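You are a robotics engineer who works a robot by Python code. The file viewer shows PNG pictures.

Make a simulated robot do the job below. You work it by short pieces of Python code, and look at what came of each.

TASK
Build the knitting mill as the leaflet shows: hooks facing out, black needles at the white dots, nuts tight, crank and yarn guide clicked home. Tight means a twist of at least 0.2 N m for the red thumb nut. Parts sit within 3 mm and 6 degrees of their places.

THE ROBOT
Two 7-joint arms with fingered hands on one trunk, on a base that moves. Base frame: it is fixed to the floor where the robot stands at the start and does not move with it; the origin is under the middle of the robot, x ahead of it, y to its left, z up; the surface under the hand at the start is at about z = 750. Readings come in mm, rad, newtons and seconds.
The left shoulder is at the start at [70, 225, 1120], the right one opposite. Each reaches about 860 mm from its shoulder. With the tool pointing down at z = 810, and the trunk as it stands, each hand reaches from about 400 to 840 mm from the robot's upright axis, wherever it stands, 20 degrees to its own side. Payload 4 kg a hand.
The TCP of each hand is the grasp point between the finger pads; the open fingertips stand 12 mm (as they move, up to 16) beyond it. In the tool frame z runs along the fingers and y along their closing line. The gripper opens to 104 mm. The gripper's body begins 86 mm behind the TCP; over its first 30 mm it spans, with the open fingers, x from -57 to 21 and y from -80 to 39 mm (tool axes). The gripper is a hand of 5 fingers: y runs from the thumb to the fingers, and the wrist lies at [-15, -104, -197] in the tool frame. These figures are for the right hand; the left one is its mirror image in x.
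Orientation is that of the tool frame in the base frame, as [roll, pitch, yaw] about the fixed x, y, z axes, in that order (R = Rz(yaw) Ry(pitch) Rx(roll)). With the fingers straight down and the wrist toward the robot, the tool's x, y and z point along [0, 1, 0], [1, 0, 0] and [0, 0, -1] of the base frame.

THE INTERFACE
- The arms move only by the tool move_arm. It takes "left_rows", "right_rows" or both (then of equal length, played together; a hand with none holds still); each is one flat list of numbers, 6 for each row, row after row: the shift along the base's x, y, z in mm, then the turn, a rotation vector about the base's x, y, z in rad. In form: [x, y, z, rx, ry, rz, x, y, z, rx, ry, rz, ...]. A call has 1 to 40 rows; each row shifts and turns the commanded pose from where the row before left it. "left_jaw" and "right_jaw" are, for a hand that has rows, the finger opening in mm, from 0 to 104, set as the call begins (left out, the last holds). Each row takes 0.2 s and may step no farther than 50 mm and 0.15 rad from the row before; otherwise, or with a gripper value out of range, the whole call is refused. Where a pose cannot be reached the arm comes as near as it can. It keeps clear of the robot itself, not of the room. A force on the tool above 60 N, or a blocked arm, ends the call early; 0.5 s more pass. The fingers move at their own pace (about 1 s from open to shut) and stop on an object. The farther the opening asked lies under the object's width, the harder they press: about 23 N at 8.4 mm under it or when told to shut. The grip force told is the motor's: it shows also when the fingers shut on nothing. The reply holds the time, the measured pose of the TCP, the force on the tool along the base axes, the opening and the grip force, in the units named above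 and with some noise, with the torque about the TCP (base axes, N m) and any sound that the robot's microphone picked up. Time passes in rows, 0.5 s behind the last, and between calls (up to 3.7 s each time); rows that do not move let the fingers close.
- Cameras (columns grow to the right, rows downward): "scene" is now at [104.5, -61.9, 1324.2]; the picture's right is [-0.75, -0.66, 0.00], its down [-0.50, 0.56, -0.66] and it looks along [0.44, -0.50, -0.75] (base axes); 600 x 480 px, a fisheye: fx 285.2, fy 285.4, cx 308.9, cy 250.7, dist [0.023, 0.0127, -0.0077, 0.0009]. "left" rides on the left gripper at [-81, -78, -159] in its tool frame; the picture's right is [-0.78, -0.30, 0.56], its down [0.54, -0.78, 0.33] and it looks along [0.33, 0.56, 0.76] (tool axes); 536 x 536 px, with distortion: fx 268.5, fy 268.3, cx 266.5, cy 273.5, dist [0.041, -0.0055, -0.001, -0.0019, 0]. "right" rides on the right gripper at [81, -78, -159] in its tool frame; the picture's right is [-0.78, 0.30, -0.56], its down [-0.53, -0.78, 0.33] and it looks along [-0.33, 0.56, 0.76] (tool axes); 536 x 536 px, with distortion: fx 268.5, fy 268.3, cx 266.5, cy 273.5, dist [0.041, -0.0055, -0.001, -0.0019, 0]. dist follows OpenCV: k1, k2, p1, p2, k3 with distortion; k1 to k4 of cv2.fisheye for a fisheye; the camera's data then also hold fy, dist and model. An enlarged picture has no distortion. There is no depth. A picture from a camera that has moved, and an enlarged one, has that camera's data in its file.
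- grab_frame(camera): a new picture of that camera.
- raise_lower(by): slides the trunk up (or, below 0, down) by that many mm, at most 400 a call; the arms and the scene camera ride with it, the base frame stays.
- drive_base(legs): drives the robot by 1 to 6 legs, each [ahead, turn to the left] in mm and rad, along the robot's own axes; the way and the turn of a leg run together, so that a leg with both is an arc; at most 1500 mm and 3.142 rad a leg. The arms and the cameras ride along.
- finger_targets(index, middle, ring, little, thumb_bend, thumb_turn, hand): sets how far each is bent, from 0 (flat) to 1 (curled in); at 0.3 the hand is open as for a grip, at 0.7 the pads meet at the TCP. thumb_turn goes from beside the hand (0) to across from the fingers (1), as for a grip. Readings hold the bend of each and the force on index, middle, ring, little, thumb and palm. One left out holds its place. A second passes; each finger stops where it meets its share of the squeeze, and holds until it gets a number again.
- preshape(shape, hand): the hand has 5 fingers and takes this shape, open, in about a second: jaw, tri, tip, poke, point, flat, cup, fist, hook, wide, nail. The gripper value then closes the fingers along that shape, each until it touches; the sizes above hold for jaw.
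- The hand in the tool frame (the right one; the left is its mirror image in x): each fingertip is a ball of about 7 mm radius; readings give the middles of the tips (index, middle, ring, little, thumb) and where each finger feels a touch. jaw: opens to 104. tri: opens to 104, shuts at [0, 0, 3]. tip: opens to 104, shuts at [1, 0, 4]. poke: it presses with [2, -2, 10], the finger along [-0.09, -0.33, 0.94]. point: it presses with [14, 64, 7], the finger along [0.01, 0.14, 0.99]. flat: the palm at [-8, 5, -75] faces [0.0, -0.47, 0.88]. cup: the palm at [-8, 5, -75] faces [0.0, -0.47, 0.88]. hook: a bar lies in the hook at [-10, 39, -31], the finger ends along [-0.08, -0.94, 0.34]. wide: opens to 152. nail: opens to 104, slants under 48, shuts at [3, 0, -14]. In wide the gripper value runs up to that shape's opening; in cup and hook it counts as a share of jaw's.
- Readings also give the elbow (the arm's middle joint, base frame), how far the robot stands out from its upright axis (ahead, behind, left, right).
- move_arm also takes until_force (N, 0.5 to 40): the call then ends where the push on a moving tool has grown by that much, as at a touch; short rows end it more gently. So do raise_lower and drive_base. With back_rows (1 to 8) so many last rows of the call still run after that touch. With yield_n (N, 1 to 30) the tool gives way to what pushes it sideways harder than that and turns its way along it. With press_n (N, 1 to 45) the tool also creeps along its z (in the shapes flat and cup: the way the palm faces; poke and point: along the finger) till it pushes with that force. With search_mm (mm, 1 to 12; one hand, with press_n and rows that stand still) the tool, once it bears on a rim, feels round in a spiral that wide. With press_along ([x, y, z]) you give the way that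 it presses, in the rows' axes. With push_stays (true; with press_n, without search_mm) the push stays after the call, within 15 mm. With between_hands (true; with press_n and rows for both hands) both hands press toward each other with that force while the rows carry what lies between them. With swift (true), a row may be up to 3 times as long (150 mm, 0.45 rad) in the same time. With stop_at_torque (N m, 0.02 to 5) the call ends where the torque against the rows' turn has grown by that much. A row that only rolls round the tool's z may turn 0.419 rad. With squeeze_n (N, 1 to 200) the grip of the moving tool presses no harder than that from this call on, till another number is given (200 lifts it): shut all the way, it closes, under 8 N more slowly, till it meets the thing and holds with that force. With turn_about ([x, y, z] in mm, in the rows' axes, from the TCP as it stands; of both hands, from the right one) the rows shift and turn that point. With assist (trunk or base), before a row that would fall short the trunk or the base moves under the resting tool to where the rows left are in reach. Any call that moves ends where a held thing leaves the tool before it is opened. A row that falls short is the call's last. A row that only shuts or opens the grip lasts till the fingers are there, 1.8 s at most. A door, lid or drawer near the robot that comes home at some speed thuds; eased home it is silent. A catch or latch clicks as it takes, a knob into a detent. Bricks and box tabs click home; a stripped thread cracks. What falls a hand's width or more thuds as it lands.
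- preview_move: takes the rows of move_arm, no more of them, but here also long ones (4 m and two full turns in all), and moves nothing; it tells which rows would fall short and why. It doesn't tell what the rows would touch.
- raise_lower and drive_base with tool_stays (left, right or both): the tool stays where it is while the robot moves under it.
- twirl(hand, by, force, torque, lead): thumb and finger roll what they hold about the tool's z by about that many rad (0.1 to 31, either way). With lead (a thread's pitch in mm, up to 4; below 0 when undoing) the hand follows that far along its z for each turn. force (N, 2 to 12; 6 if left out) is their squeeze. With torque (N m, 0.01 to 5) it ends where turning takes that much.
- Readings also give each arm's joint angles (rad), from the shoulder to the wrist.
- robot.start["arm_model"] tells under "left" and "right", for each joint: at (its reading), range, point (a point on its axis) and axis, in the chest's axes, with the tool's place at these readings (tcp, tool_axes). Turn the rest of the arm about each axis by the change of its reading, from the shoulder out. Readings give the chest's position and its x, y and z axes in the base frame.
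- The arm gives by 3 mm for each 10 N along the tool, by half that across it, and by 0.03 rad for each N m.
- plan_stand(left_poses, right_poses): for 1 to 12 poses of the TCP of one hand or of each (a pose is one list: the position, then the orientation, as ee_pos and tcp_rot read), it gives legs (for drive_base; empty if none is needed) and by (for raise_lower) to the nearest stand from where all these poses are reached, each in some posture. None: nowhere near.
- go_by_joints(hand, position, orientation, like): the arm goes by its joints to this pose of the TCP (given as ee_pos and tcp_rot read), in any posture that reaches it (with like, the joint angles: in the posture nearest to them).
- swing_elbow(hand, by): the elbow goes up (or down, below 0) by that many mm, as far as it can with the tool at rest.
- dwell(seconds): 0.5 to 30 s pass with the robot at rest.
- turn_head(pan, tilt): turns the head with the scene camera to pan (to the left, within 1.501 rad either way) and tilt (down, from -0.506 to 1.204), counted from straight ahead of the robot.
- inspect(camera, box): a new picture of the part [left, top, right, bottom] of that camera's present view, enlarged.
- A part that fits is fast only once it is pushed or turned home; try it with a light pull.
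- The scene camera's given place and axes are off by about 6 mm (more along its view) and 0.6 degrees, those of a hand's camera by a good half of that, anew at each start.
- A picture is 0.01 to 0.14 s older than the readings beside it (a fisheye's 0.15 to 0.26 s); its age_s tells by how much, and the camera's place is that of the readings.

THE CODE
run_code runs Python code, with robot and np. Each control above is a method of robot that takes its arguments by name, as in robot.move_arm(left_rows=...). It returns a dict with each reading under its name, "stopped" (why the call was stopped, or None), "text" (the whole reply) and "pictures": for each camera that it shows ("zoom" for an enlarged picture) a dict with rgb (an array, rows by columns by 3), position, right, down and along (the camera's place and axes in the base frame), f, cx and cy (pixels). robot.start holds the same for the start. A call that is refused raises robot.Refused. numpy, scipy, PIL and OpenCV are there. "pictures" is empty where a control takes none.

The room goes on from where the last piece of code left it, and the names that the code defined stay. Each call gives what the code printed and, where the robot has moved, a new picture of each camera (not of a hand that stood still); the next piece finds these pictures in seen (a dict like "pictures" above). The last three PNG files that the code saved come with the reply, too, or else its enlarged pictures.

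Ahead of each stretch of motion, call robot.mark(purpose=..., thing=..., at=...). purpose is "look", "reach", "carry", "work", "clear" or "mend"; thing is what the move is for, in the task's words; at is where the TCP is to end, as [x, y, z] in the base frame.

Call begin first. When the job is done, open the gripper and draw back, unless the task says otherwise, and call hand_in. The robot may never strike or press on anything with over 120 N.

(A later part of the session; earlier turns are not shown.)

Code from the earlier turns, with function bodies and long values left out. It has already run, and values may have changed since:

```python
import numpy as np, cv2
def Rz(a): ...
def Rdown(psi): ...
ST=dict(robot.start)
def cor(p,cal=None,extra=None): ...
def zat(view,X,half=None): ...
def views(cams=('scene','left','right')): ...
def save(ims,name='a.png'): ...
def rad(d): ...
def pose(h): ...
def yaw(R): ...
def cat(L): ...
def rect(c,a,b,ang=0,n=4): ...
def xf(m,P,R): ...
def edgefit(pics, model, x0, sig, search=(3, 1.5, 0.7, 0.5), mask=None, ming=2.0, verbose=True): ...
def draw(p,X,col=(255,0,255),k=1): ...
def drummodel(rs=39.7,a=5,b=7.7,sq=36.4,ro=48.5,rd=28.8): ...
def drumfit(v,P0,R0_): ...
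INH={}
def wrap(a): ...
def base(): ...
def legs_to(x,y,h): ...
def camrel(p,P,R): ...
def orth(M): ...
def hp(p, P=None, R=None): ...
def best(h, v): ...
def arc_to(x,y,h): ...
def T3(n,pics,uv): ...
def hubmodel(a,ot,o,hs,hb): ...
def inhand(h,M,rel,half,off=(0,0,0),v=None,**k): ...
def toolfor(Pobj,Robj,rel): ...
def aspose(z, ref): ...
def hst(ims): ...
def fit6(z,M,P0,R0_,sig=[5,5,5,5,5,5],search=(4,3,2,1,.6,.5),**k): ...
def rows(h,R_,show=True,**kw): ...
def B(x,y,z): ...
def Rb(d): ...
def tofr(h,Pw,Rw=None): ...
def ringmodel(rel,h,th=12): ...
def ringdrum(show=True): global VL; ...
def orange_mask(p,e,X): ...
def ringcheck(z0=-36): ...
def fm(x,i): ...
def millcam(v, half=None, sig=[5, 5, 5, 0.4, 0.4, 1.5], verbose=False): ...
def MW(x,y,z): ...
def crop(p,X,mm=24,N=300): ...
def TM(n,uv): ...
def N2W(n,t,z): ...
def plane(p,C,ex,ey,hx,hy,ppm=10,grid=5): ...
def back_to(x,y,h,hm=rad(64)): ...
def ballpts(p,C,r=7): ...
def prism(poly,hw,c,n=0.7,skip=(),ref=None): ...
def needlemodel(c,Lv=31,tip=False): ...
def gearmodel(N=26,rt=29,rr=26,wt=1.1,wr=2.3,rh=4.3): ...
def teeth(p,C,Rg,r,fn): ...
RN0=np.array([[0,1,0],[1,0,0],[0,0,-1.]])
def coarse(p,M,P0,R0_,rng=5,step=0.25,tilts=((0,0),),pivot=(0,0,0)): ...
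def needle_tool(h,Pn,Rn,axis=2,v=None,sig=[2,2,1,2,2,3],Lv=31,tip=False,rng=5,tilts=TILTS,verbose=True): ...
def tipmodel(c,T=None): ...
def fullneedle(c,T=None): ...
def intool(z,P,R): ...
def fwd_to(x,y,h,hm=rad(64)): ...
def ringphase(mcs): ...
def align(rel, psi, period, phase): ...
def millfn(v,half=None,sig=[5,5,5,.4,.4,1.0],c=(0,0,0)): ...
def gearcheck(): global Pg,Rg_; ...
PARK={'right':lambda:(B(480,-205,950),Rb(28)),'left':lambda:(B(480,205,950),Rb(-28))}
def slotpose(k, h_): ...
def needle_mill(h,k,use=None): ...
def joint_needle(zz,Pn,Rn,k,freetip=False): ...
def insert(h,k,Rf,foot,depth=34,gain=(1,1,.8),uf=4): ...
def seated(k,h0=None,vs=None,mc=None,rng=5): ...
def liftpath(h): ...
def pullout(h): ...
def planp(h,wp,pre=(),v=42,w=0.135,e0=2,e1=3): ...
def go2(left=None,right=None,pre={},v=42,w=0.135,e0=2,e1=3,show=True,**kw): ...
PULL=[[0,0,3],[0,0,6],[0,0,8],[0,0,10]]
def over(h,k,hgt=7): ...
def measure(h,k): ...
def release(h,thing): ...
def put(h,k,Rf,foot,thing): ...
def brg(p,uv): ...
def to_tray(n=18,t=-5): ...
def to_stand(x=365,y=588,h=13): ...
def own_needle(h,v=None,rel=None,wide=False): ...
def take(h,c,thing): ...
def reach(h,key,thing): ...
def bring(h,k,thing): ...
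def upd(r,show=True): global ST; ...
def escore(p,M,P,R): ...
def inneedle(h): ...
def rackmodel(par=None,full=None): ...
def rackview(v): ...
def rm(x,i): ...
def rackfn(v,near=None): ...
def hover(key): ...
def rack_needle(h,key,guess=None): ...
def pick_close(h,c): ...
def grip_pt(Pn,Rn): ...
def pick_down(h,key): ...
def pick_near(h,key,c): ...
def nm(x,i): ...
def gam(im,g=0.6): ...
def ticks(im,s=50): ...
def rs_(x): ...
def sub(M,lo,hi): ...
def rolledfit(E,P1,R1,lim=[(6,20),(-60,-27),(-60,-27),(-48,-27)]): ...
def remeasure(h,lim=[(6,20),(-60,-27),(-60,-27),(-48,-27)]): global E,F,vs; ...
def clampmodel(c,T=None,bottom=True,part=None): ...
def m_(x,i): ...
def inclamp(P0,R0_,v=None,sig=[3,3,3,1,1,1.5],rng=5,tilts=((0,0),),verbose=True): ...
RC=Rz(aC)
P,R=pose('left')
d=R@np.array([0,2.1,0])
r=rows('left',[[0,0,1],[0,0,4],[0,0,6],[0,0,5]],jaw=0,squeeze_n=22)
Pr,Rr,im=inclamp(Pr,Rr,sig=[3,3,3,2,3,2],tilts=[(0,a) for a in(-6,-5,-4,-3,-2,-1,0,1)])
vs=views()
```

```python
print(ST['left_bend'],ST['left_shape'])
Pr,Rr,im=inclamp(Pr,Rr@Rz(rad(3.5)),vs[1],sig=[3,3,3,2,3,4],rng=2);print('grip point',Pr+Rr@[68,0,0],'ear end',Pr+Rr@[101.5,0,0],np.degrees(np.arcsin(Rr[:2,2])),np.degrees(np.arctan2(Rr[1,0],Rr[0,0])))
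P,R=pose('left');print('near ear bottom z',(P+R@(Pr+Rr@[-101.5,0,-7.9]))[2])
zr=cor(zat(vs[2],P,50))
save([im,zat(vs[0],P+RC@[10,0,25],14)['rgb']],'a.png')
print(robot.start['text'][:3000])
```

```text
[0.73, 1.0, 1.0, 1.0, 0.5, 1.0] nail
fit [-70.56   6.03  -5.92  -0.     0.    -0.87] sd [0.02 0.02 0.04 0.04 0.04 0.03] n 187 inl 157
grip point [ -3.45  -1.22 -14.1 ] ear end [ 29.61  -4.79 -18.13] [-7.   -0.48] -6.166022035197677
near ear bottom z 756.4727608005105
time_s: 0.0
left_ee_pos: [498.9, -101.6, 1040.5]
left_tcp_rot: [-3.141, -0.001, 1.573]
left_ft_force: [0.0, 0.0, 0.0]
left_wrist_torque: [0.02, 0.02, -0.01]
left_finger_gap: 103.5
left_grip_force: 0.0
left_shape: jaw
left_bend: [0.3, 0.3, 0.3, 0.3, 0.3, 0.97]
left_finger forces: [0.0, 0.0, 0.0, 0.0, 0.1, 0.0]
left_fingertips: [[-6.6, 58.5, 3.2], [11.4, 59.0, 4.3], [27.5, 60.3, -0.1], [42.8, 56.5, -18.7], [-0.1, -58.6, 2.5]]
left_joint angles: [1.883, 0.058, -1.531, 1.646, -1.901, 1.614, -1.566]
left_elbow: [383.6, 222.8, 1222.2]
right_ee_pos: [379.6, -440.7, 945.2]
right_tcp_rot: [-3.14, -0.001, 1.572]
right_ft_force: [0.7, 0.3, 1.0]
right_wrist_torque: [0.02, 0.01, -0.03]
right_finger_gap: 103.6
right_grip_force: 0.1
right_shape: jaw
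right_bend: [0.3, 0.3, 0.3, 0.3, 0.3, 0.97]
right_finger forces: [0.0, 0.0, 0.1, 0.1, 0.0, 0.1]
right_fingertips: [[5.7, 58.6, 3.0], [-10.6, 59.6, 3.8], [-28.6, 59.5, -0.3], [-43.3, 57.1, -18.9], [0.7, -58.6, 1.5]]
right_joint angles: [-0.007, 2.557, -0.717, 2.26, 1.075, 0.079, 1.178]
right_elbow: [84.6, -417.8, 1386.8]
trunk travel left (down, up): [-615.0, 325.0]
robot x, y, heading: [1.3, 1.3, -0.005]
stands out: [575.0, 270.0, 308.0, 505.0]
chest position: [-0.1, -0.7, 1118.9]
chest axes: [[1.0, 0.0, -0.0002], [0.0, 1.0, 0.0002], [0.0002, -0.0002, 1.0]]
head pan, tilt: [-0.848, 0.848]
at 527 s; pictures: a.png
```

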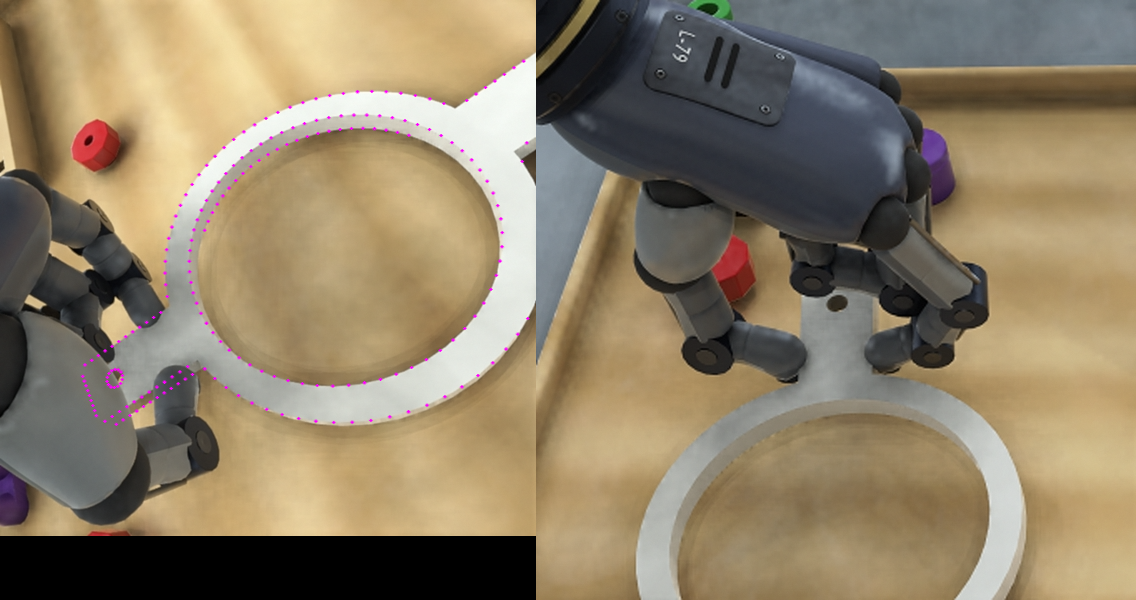

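```python
r=rows('left',[[0,0,0]],squeeze_n=16,show=False);print(r['left_grip_force'],r['left_finger forces'],r['left_fingertips'])
r=upd(robot.finger_targets(ring=0.87,hand='left'),False);print(r['stopped'],r['left_bend'],r['left_grip_force'],r['left_finger forces'],r['left_fingertips'],r.get('left_touch'))
def showclamp(tl=(-2,0,2,4)):
    global Pr,Rr,vs
    Pr,Rr,im=inclamp(Pr,Rr,sig=[3,3,3,2,3,4],rng=3,tilts=[(0,a) for a in tl]);P,R=pose('left')
    print('grip point',Pr+Rr@[68,0,0],'tilt',np.degrees(np.arcsin(Rr[:2,2])),'yaw',np.degrees(np.arctan2(Rr[1,0],Rr[0,0])),'near ear bottom z',(P+R@(Pr+Rr@[-101.5,0,-7.9]))[2])
    vs=views();save([im,zat(vs[1],P+R@[10,0,-20],55)['rgb'],zat(vs[0],P+R@[10,0,-25],16)['rgb']],'a.png')
showclamp()
```

```text
17.0 [17.6, 0.0, 0.0, 0.1, 17.3, 0.1] [[-2.6, 15.4, -13.5], [9.6, -3.0, -59.2], [24.3, -3.8, -66.1], [37.4, -5.5, -70.4], [-3.6, -17.8, -14.1]]
None [0.73, 1.0, 0.97, 1.0, 0.5, 1.0] 16.2 [16.5, 0.0, 0.0, 0.0, 16.4, 0.0] [[-2.6, 15.4, -13.5], [9.6, -3.0, -59.2], [25.6, -5.8, -57.9], [37.4, -5.5, -70.4], [-3.6, -17.8, -14.1]] [[-0.8, 11.2, -9.8], None, None, None, [-2.0, -12.6, -11.5]]
fit [-70.7    3.08  -6.05  -0.02  -0.1    0.41] sd [0.02 0.02 0.05 0.05 0.04 0.04] n 170 inl 139
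grip point [ -3.52  -3.69 -14.11] tilt [-6.9  -0.55] yaw -5.754768523351876 near ear bottom z 756.5304218250155
at 528 s; pictures: scene, left, a.png
```

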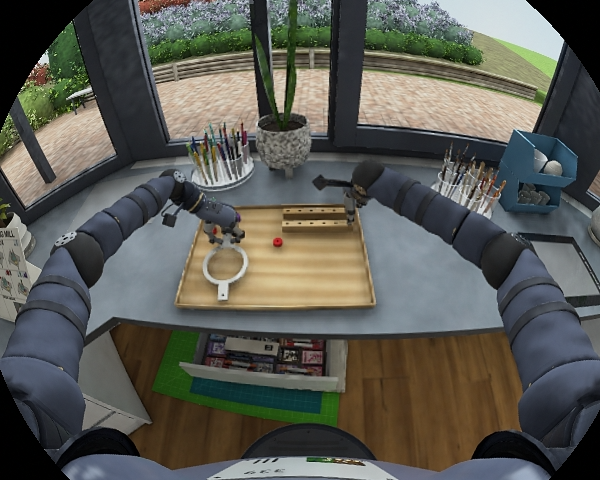

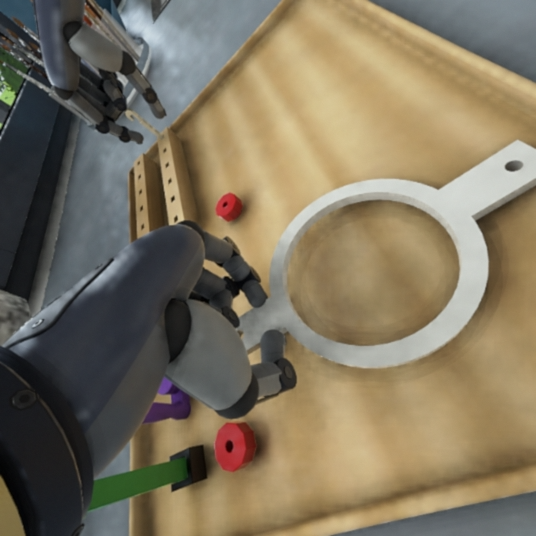

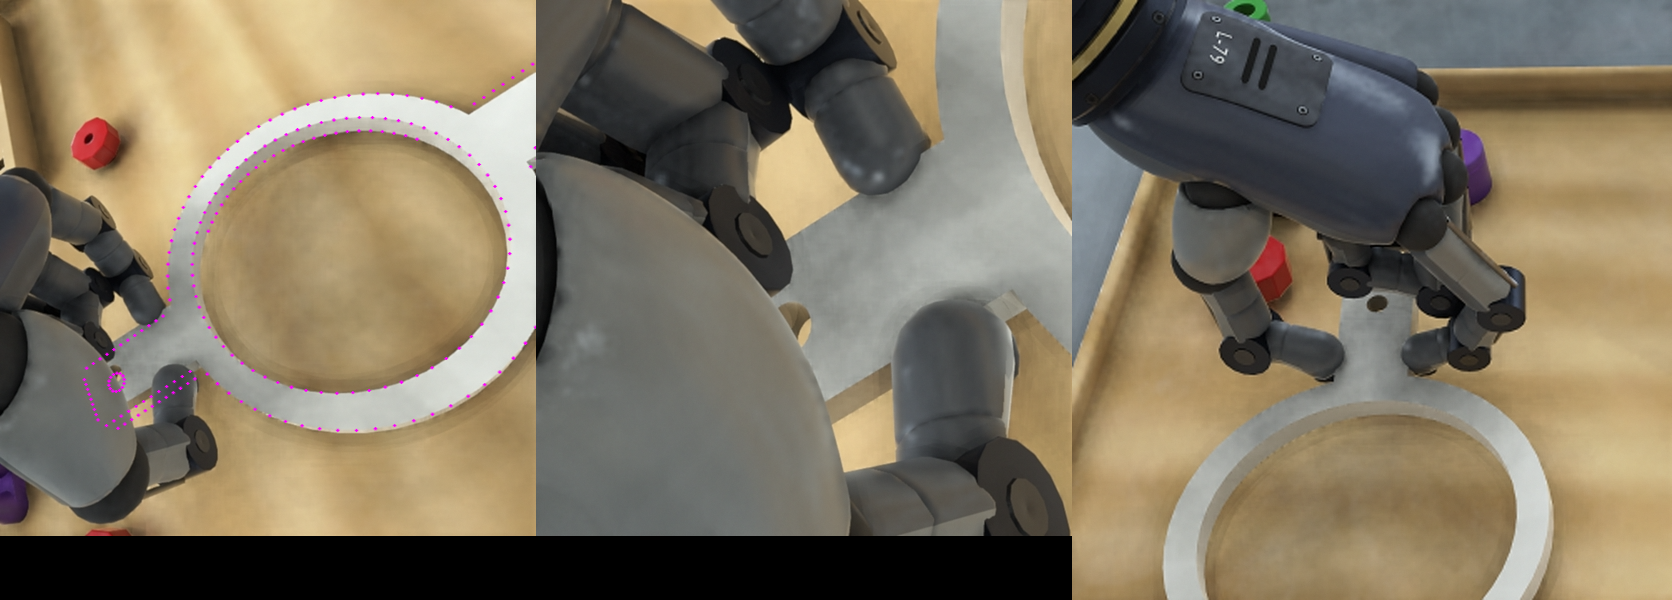

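```python
r=upd(robot.finger_targets(ring=0.8,hand='left'),False);print(r['time_s'],r['stopped'],r['left_bend'],r['left_grip_force'],r['left_finger forces'],r['left_fingertips'],r.get('left_touch'))
Rr=Rr@Rz(rad(-2.5));showclamp()
```

```text
529.3 None [0.73, 1.0, 0.92, 1.0, 0.5, 1.0] 16.6 [16.6, 0.1, 0.0, 0.0, 16.3, 0.0] [[-2.6, 15.4, -13.5], [9.6, -3.0, -59.2], [24.9, -7.2, -49.9], [37.4, -5.5, -70.4], [-3.6, -17.8, -14.1]] [[-1.1, 10.6, -9.8], None, None, None, [-2.6, -13.6, -11.1]]
fit [-70.74   3.06  -6.09  -0.     0.02  -0.39] sd [0.02 0.02 0.04 0.04 0.04 0.03] n 182 inl 149
grip point [ -3.37  -1.21 -14.22] tilt [-6.92 -0.51] yaw -3.6264743819143614 near ear bottom z 756.5720920648685
at 529 s; pictures: scene, a.png
```

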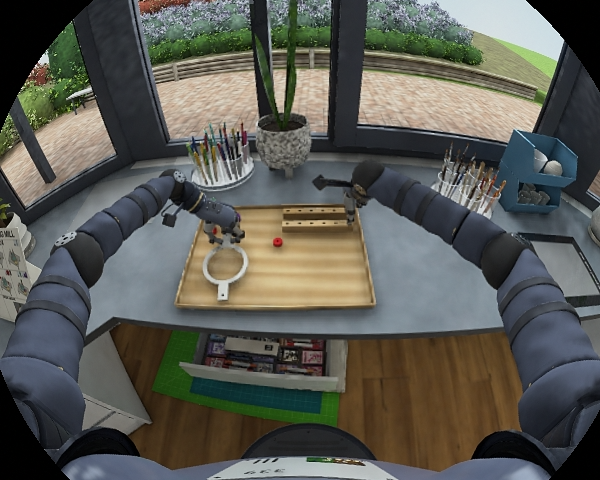

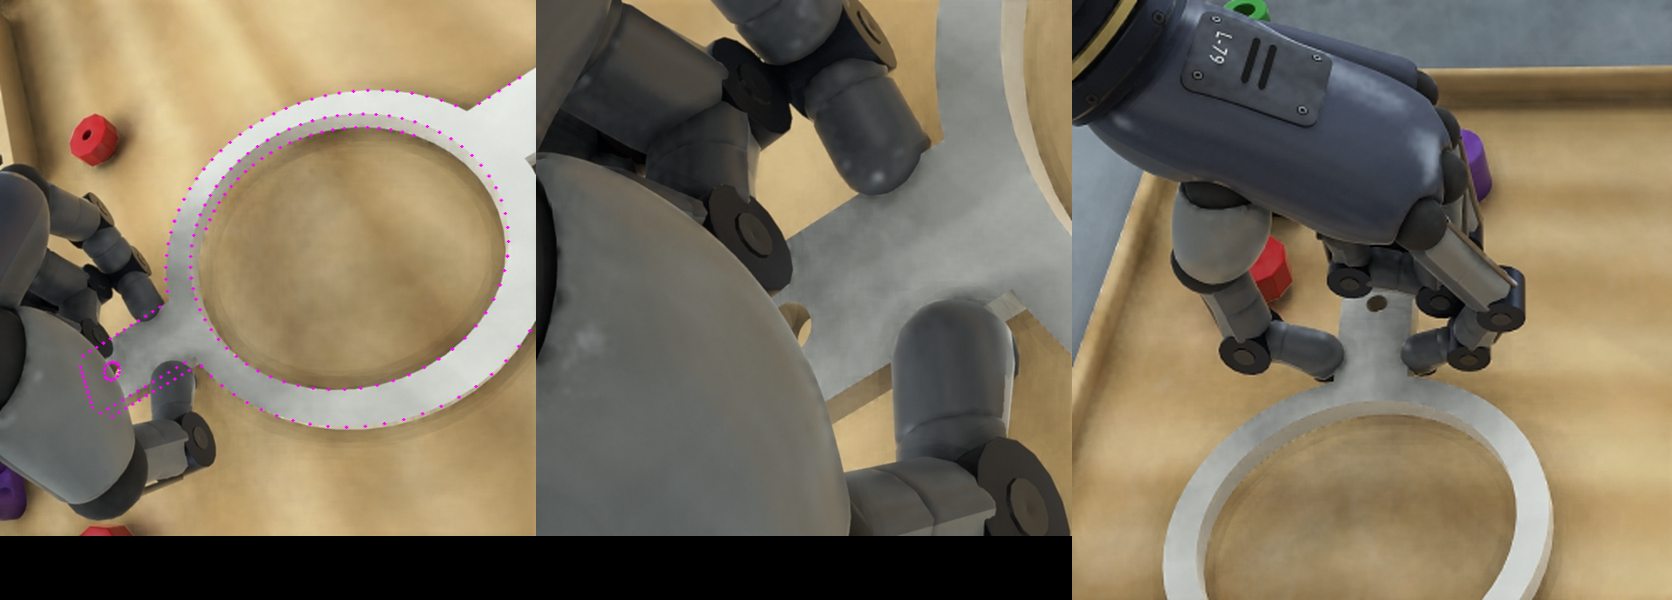

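```python
r=upd(robot.finger_targets(ring=0.7,hand='left'),False);print(r['time_s'],r['stopped'],r['left_bend'],r['left_grip_force'],r['left_finger forces'],r['left_fingertips'],r.get('left_touch'))
showclamp()
```

```text
530.2 None [0.73, 1.0, 0.86, 1.0, 0.5, 1.0] 17.3 [16.5, 0.0, 0.0, 0.0, 16.4, 0.0] [[-2.6, 15.4, -13.5], [9.6, -3.0, -59.2], [24.7, -5.9, -39.9], [37.4, -5.5, -70.4], [-3.6, -17.8, -14.1]] [[-0.8, 10.7, -9.7], None, None, None, [-1.1, -12.7, -10.9]]
fit [-70.72   3.08  -6.04  -0.06  -0.01   0.02] sd [0.02 0.02 0.05 0.05 0.04 0.03] n 182 inl 146
grip point [ -3.34  -1.17 -14.15] tilt [-6.9  -0.57] yaw -3.612670446892837 near ear bottom z 756.5419080071017
at 530 s; pictures: scene, a.png
```

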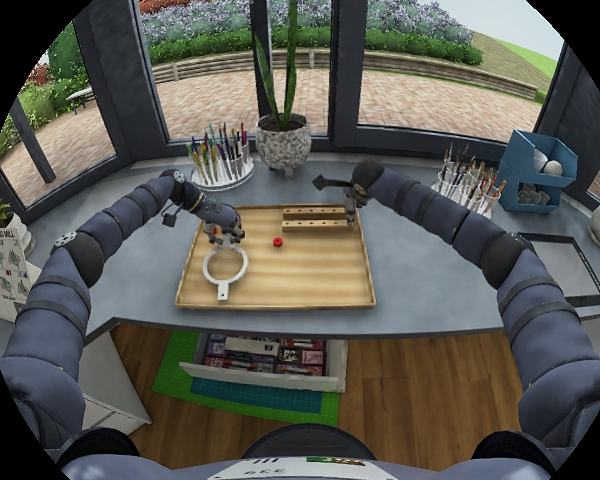

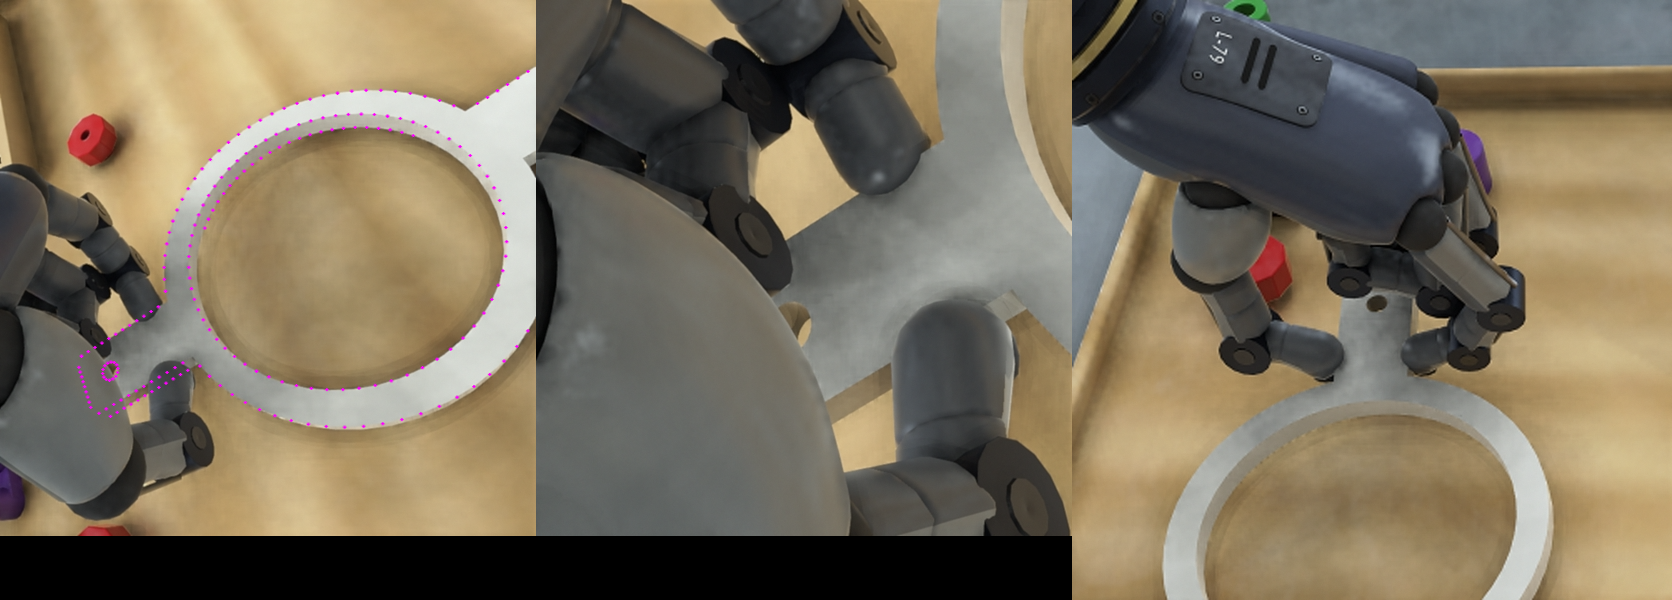

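```python
r=upd(robot.finger_targets(ring=0.55,hand='left'),False);print(r['time_s'],r['stopped'],r['left_bend'],r['left_grip_force'],r['left_finger forces'],r['left_fingertips'],r.get('left_touch'))
showclamp((-2,0,2,4,6,8))
```

```text
531.2 None [0.73, 1.0, 0.79, 1.0, 0.5, 1.0] 16.6 [16.5, 0.0, 0.0, 0.0, 16.4, 0.0] [[-2.6, 15.4, -13.5], [9.6, -3.0, -59.2], [25.8, 1.0, -27.1], [37.4, -5.5, -70.4], [-3.6, -17.8, -14.1]] [[-0.7, 10.5, -9.8], None, None, None, [-2.7, -12.3, -10.4]]
fit [-70.72   2.98  -6.    -0.06  -0.01   0.06] sd [0.02 0.02 0.04 0.04 0.04 0.03] n 183 inl 152
grip point [ -3.33  -1.21 -14.1 ] tilt [-6.89 -0.63] yaw -3.5548354983132864 near ear bottom z 756.4385235085009
at 531 s; pictures: scene, a.png
```

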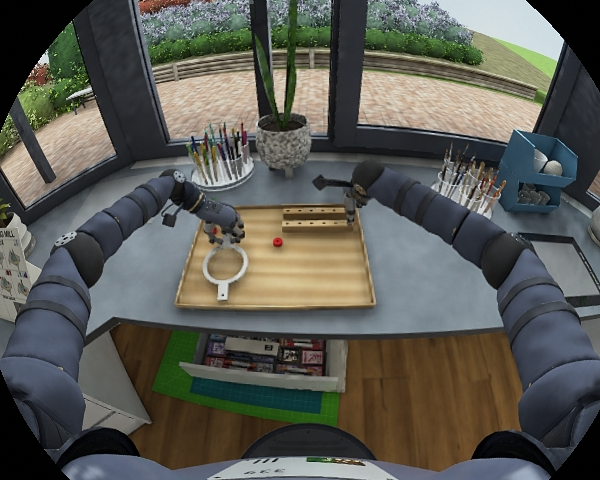

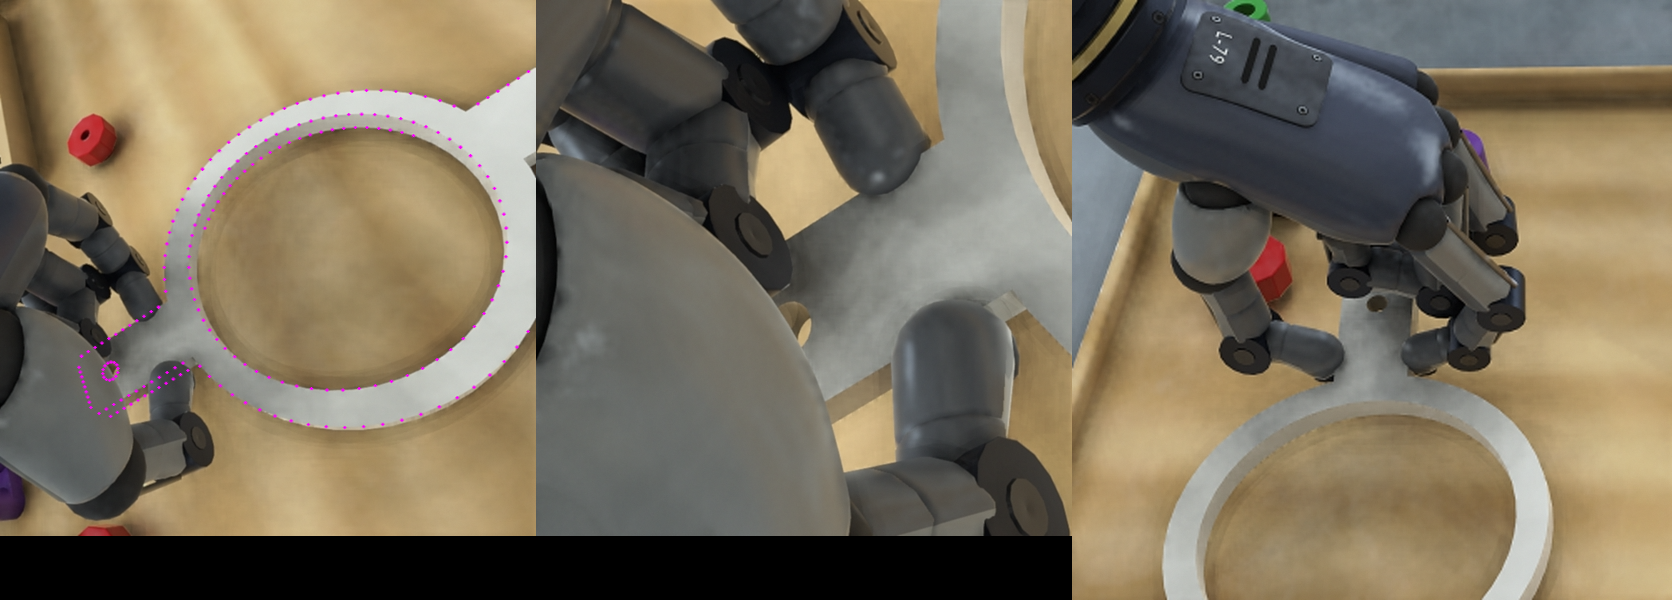

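```python
r=upd(robot.finger_targets(ring=0.5,hand='left'),False);print(r['time_s'],r['stopped'],r['left_bend'],r['left_grip_force'],r['left_finger forces'],r['left_fingertips'],r.get('left_touch'))
showclamp((-2,0,2,4,6,8))
```

```text
532.2 None [0.73, 1.0, 0.73, 1.0, 0.5, 1.0] 15.7 [15.3, 0.0, 2.0, 0.0, 14.5, 0.0] [[-2.6, 15.4, -13.5], [9.6, -3.0, -59.2], [28.2, 13.0, -16.9], [37.4, -5.5, -70.4], [-3.6, -18.1, -14.4]] [[-2.1, 10.8, -11.1], None, [24.1, 10.1, -12.1], None, [-1.7, -13.3, -11.0]]
fit [-70.84   2.02 -16.05  -0.18  -0.81   0.69] sd [0.02 0.02 0.04 0.04 0.04 0.03] n 188 inl 162
grip point [ -2.96  -1.2  -13.7 ] tilt [ 1.92 -1.28] yaw -2.715334798105829 near ear bottom z 782.0248009035417
at 532 s; pictures: scene, a.png
```

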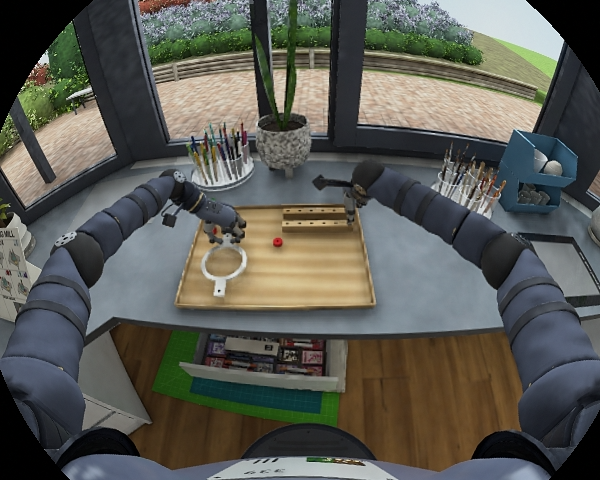

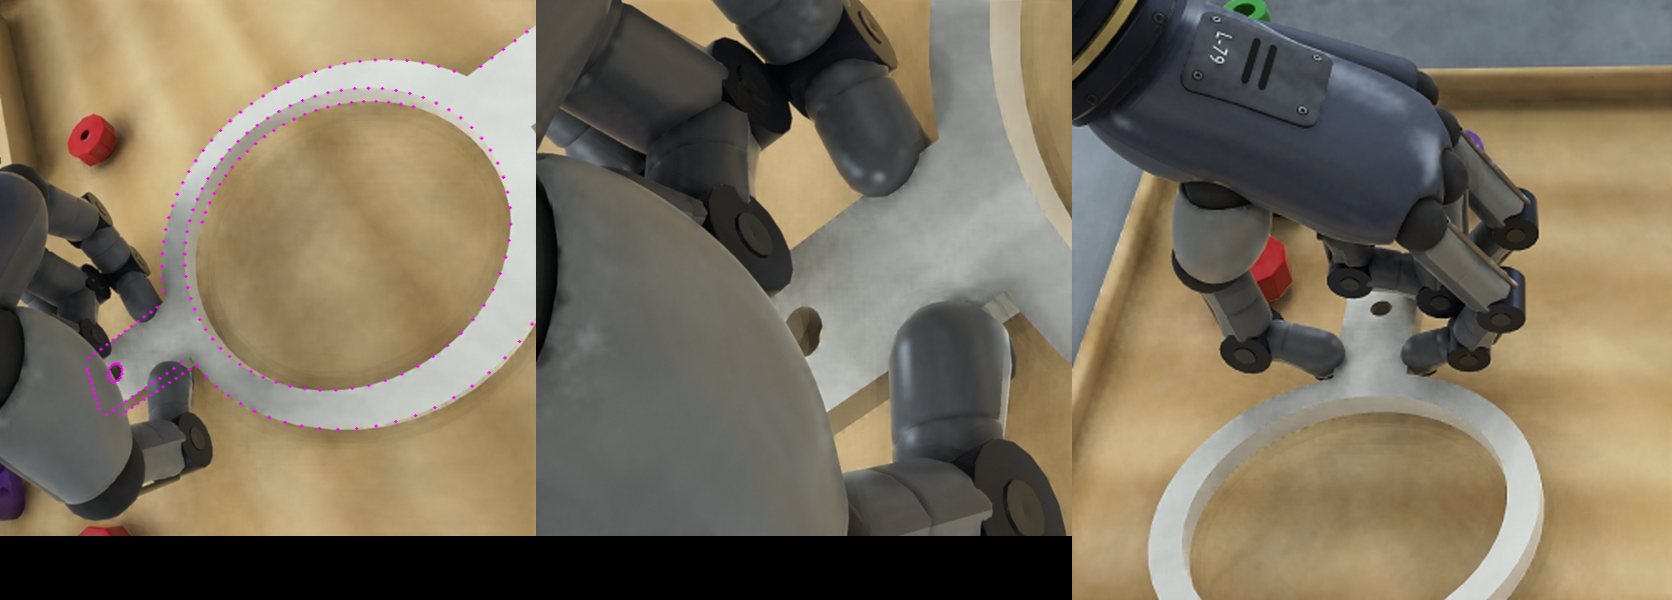

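```python
r=upd(robot.finger_targets(ring=0.76,hand='left'),False);print(r['time_s'],r['stopped'],r['left_bend'],r['left_grip_force'],r['left_finger forces'],r['left_fingertips'],r.get('left_touch'))
showclamp((-6,-4,-2,0,2))
```

```text
533.1 None [0.72, 1.0, 0.72, 1.0, 0.5, 1.0] 11.2 [10.3, 0.0, 1.8, 0.0, 10.3, 0.0] [[-1.8, 17.4, -12.1], [9.6, -3.0, -59.2], [27.8, 12.6, -15.0], [37.4, -5.5, -70.4], [-2.4, -17.4, -15.2]] [[-3.0, 12.5, -11.8], None, [24.9, 11.2, -8.6], None, [-0.8, -12.5, -9.8]]
fit [-70.24   3.88 -20.49   2.4   -2.22  -0.24] sd [0.02 0.02 0.03 0.03 0.03 0.03] n 189 inl 164
grip point [ -2.72   0.19 -13.29] tilt [6.14 0.99] yaw -3.13071194798918 near ear bottom z 793.7404989553261
at 533 s; pictures: scene, a.png
```

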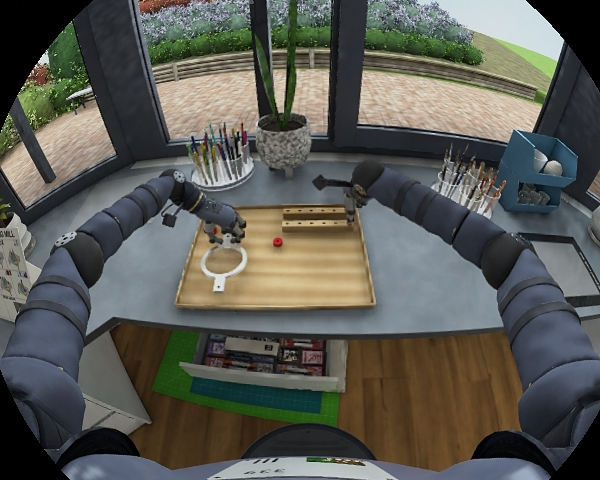

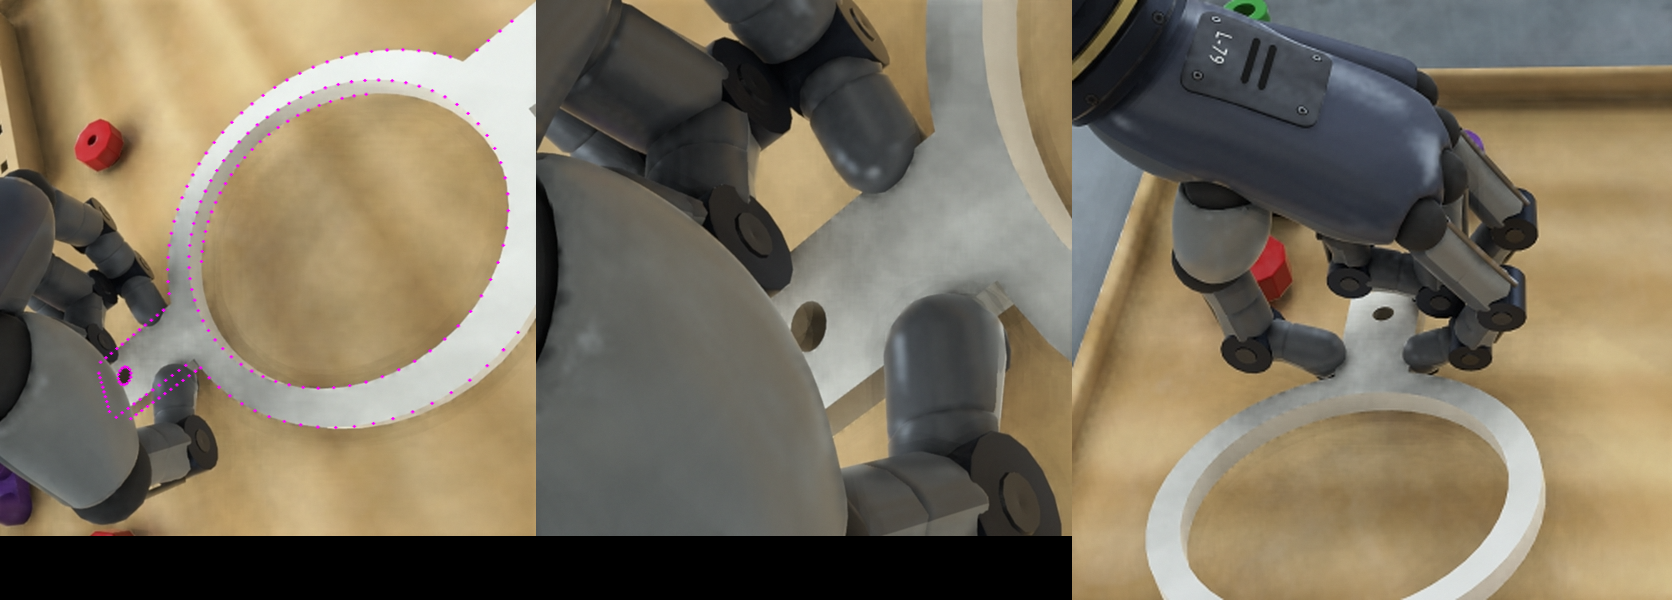

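```python
robot.mark(purpose='reach',thing='white needle',at=pose('right')[0].tolist())
Pn,Rn,im2,P0=rack_needle('right',(0,5),(0.6,0.5));c=grip_pt(Pn,Rn);print(c)
c,im=pick_near('right',(0,5),c)
print(ST['left_finger forces'],ST['left_fingertips'])
showclamp((-2,0,2));save([im],'b.png')
```

```text
[ 0.48 -0.05  3.94]
nearly shut [0.4  0.49 3.45] [1.0, 13.3, 4.4] [-0.9, -14.1, 3.1] [0.0, 0.0, 0.0, 0.1, 0.0, 0.2] [-0.78  0.1  -1.62]
[10.2, 0.1, 1.7, 0.1, 10.4, 0.0] [[-1.8, 17.4, -12.1], [9.6, -3.0, -59.2], [27.6, 12.5, -15.6], [37.4, -5.5, -70.4], [-2.4, -17.4, -15.2]]
fit [-70.27   4.39 -19.11   1.82  -1.18   0.19] sd [0.02 0.02 0.04 0.03 0.03 0.03] n 188 inl 165
grip point [ -2.64   0.79 -12.99] tilt [5.32 2.93] yaw -3.051239166122472 near ear bottom z 790.7421885028875
at 535 s; pictures: scene, right, a.png, b.png
```

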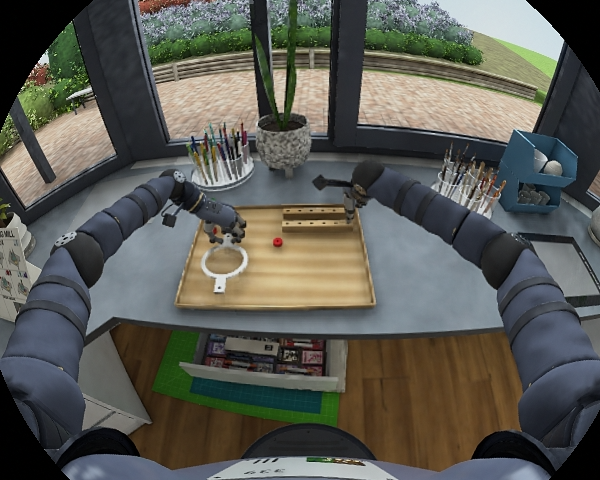

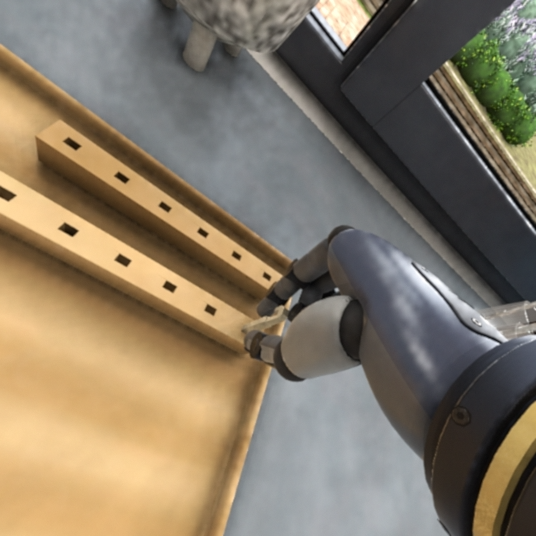

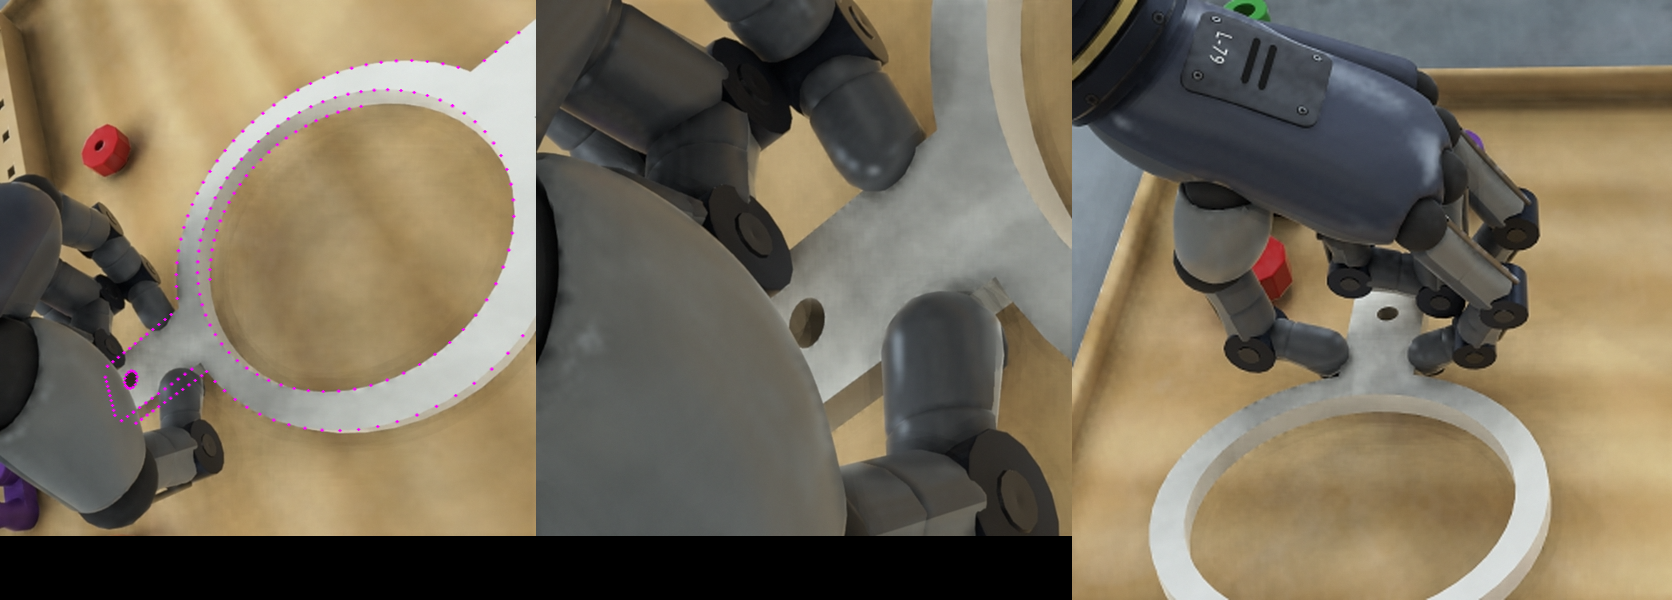

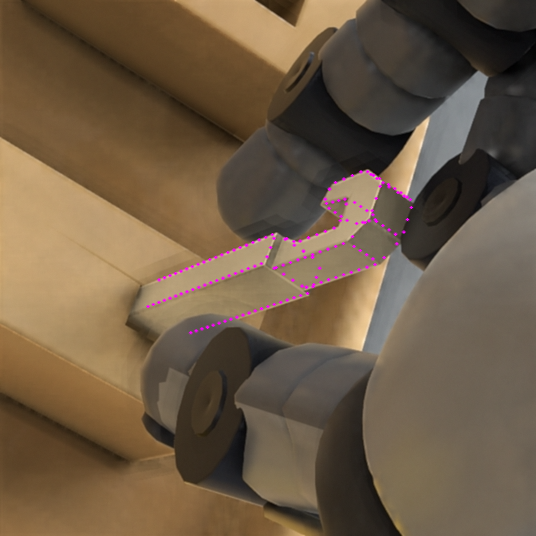

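```python
h='right';P,R=pose(h);e=np.array([c[0]-0.3,c[1]+0.5,0]);e[abs(e)<0.9]=0
r=rows(h,[R@e]+[[0,0,0]]*2,jaw=0,squeeze_n=6,show=False)
print('touching',r[h+'_finger forces'],r[h+'_fingertips'][0],r[h+'_fingertips'][4],r[h+'_touch'][0],r[h+'_touch'][4],r[h+'_ft_force'])
tp=r[h+'_fingertips']
if abs(tp[0][0]-tp[4][0])<4:
    r=rows(h,[[0,0,0]]*2,jaw=0,squeeze_n=10,show=False)
    print('closed',r[h+'_finger forces'],r[h+'_fingertips'][0],r[h+'_fingertips'][4],'touch',r[h+'_touch'][0],r[h+'_touch'][4],'F',r[h+'_ft_force'])
INH[h]=(np.array([0.6,-.4,c[2]-10.]),RN0@Rz(rad(3)))
print(ST['time_s'],ST['left_finger forces'],ST['left_fingertips'],ST['left_touch'])
showclamp((-4,-2,0,2))
```

```text
touching [6.3, 0.1, 0.1, 0.0, 7.5, 0.0] [2.2, 6.9, 4.2] [-0.3, -8.5, 2.6] [0.5, 1.4, 4.3] [0.8, -3.8, 2.9] [-0.8, 0.3, 0.8]
closed [9.9, 0.0, 0.0, 0.1, 11.0, 0.0] [0.8, 5.5, 4.2] [-0.3, -8.5, 2.6] touch [0.9, 1.7, 3.8] [1.0, -2.7, 2.7] F [-0.2, 1.9, -0.2]
536.8 [10.2, 0.0, 1.7, 0.0, 10.4, 0.0] [[-1.8, 17.4, -12.1], [9.6, -3.0, -59.2], [27.6, 12.5, -15.6], [37.4, -5.5, -70.4], [-2.4, -17.4, -15.2]] [[-3.4, 13.2, -10.9], None, [25.0, 10.8, -9.3], None, [-0.7, -11.1, -9.2]]
fit [-70.26   4.4  -19.11  -0.    -0.01   0.  ] sd [0.02 0.02 0.04 0.03 0.03 0.03] n 188 inl 167
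grip point [ -2.64   0.8  -12.98] tilt [5.32 2.92] yaw -3.0462194573325005 near ear bottom z 790.859445217905
at 537 s; pictures: scene, right, a.png
```

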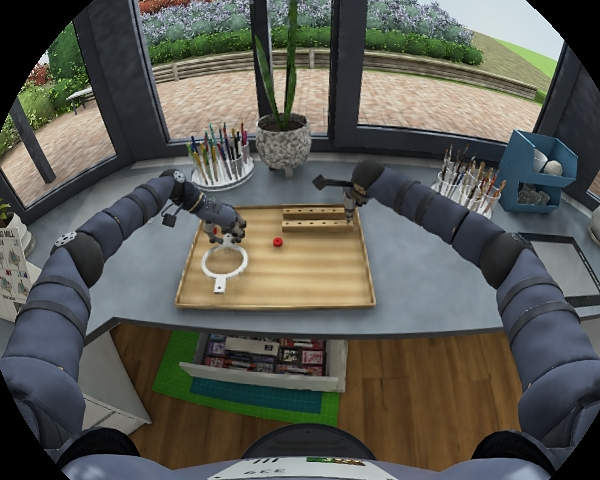

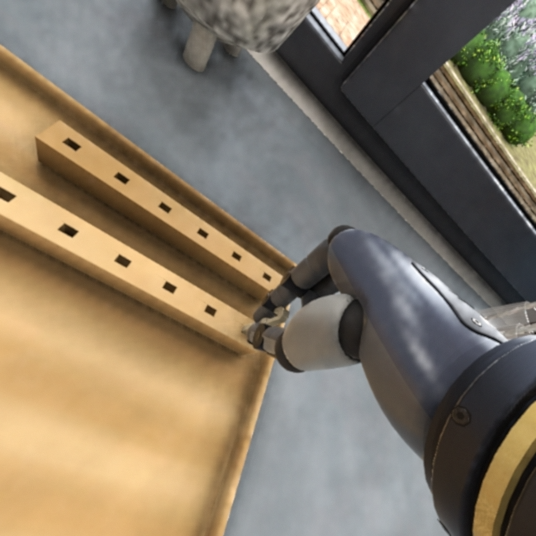

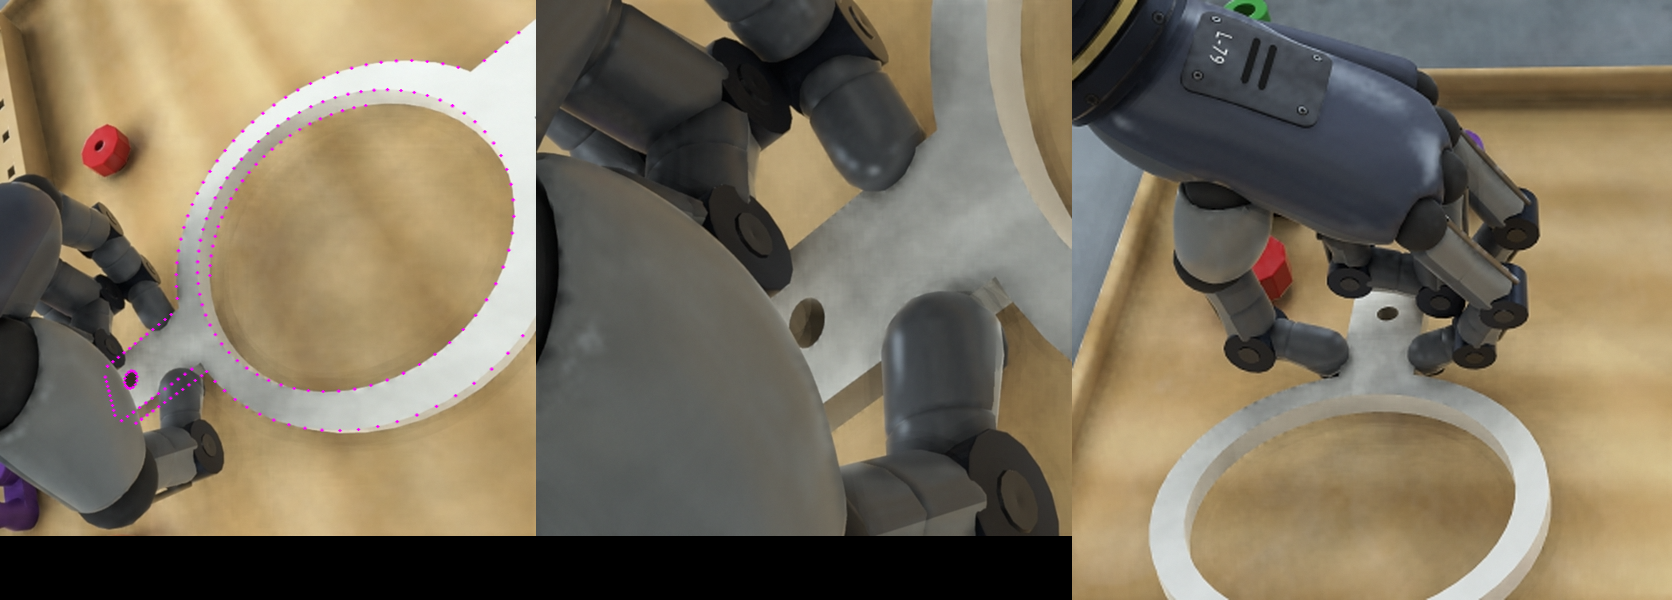

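```python
Pp,Rp=PARK['left']();b=base();print(Rz(-b[2])@(Pp-[b[0],b[1],0]),np.degrees(yaw(Rp)-b[2]))
robot.mark(purpose='carry',thing='white clamp ring and white needle',at=Pp.tolist())
P,R=pose('left');RL=Rdown(b[2]+rad(-63))
r=go2(left=[(P+[0,0,60],None,30),(Pp,RL)],right=liftpath('right'),pre={'right':PULL},v=26,w=0.07,e0=3,e1=4)
print(r['left_fingertips'],r['right_fingertips'])
showclamp((-4,-2,0,2));im=inneedle('right');save([im],'b.png')
```

```text
[480. 205. 950.] -28.0
t=541.0 stopped=None base=[3.6, -16.6, -0.841] chest=[3.3, -16.7, 1122.7]
 left: [473.9, -236.8, 952.1] yaw=-110.9 tilt=0.4 F=[-0.1, -0.4, -0.1] T=[-0.02, -0.04, 0.0] gap=18.8 grip=11.1 ff=[10.0, 0.0, 1.6, 0.0, 10.4, 0.1] q=[1.69, 1.15, -1.62, 1.98, 1.83, -0.99, -0.33]
 right: [169.9, -510.9, 948.9] yaw=-20.2 tilt=0.2 F=[-0.8, -0.4, 0.2] T=[0.03, -0.02, -0.03] gap=0.2 grip=9.7 ff=[10.4, 0.0, 0.0, 0.1, 10.5, 0.0] q=[1.29, 1.14, -1.16, 2.2, 1.23, -1.21, 0.57]
 left joints allow a turn about the tool's z of: [2.793, -2.967] | right joints allow a turn about the tool's z of: [2.618, -3.491]
[[-1.8, 17.4, -12.1], [9.6, -3.0, -59.2], [27.6, 12.5, -15.6], [37.4, -5.5, -70.4], [-2.4, -17.4, -15.2]] [[0.8, 5.5, 4.2], [-8.0, -3.0, -58.1], [-25.3, -3.4, -67.1], [-36.7, -5.2, -71.7], [-0.3, -8.5, 2.6]]
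fit [-70.18   4.47 -18.22   0.55   0.46   0.09] sd [0.02 0.02 0.04 0.04 0.03 0.03] n 188 inl 162
grip point [ -2.5    0.92 -12.67] tilt [4.86 3.48] yaw -3.0046610600790675 near ear bottom z 971.7434266493054
right needle in hand [-0.   -0.25 -6.59] rot [-0.49 -1.09  4.66] 2.45
at 541 s; pictures: scene, right, left, a.png, b.png
```

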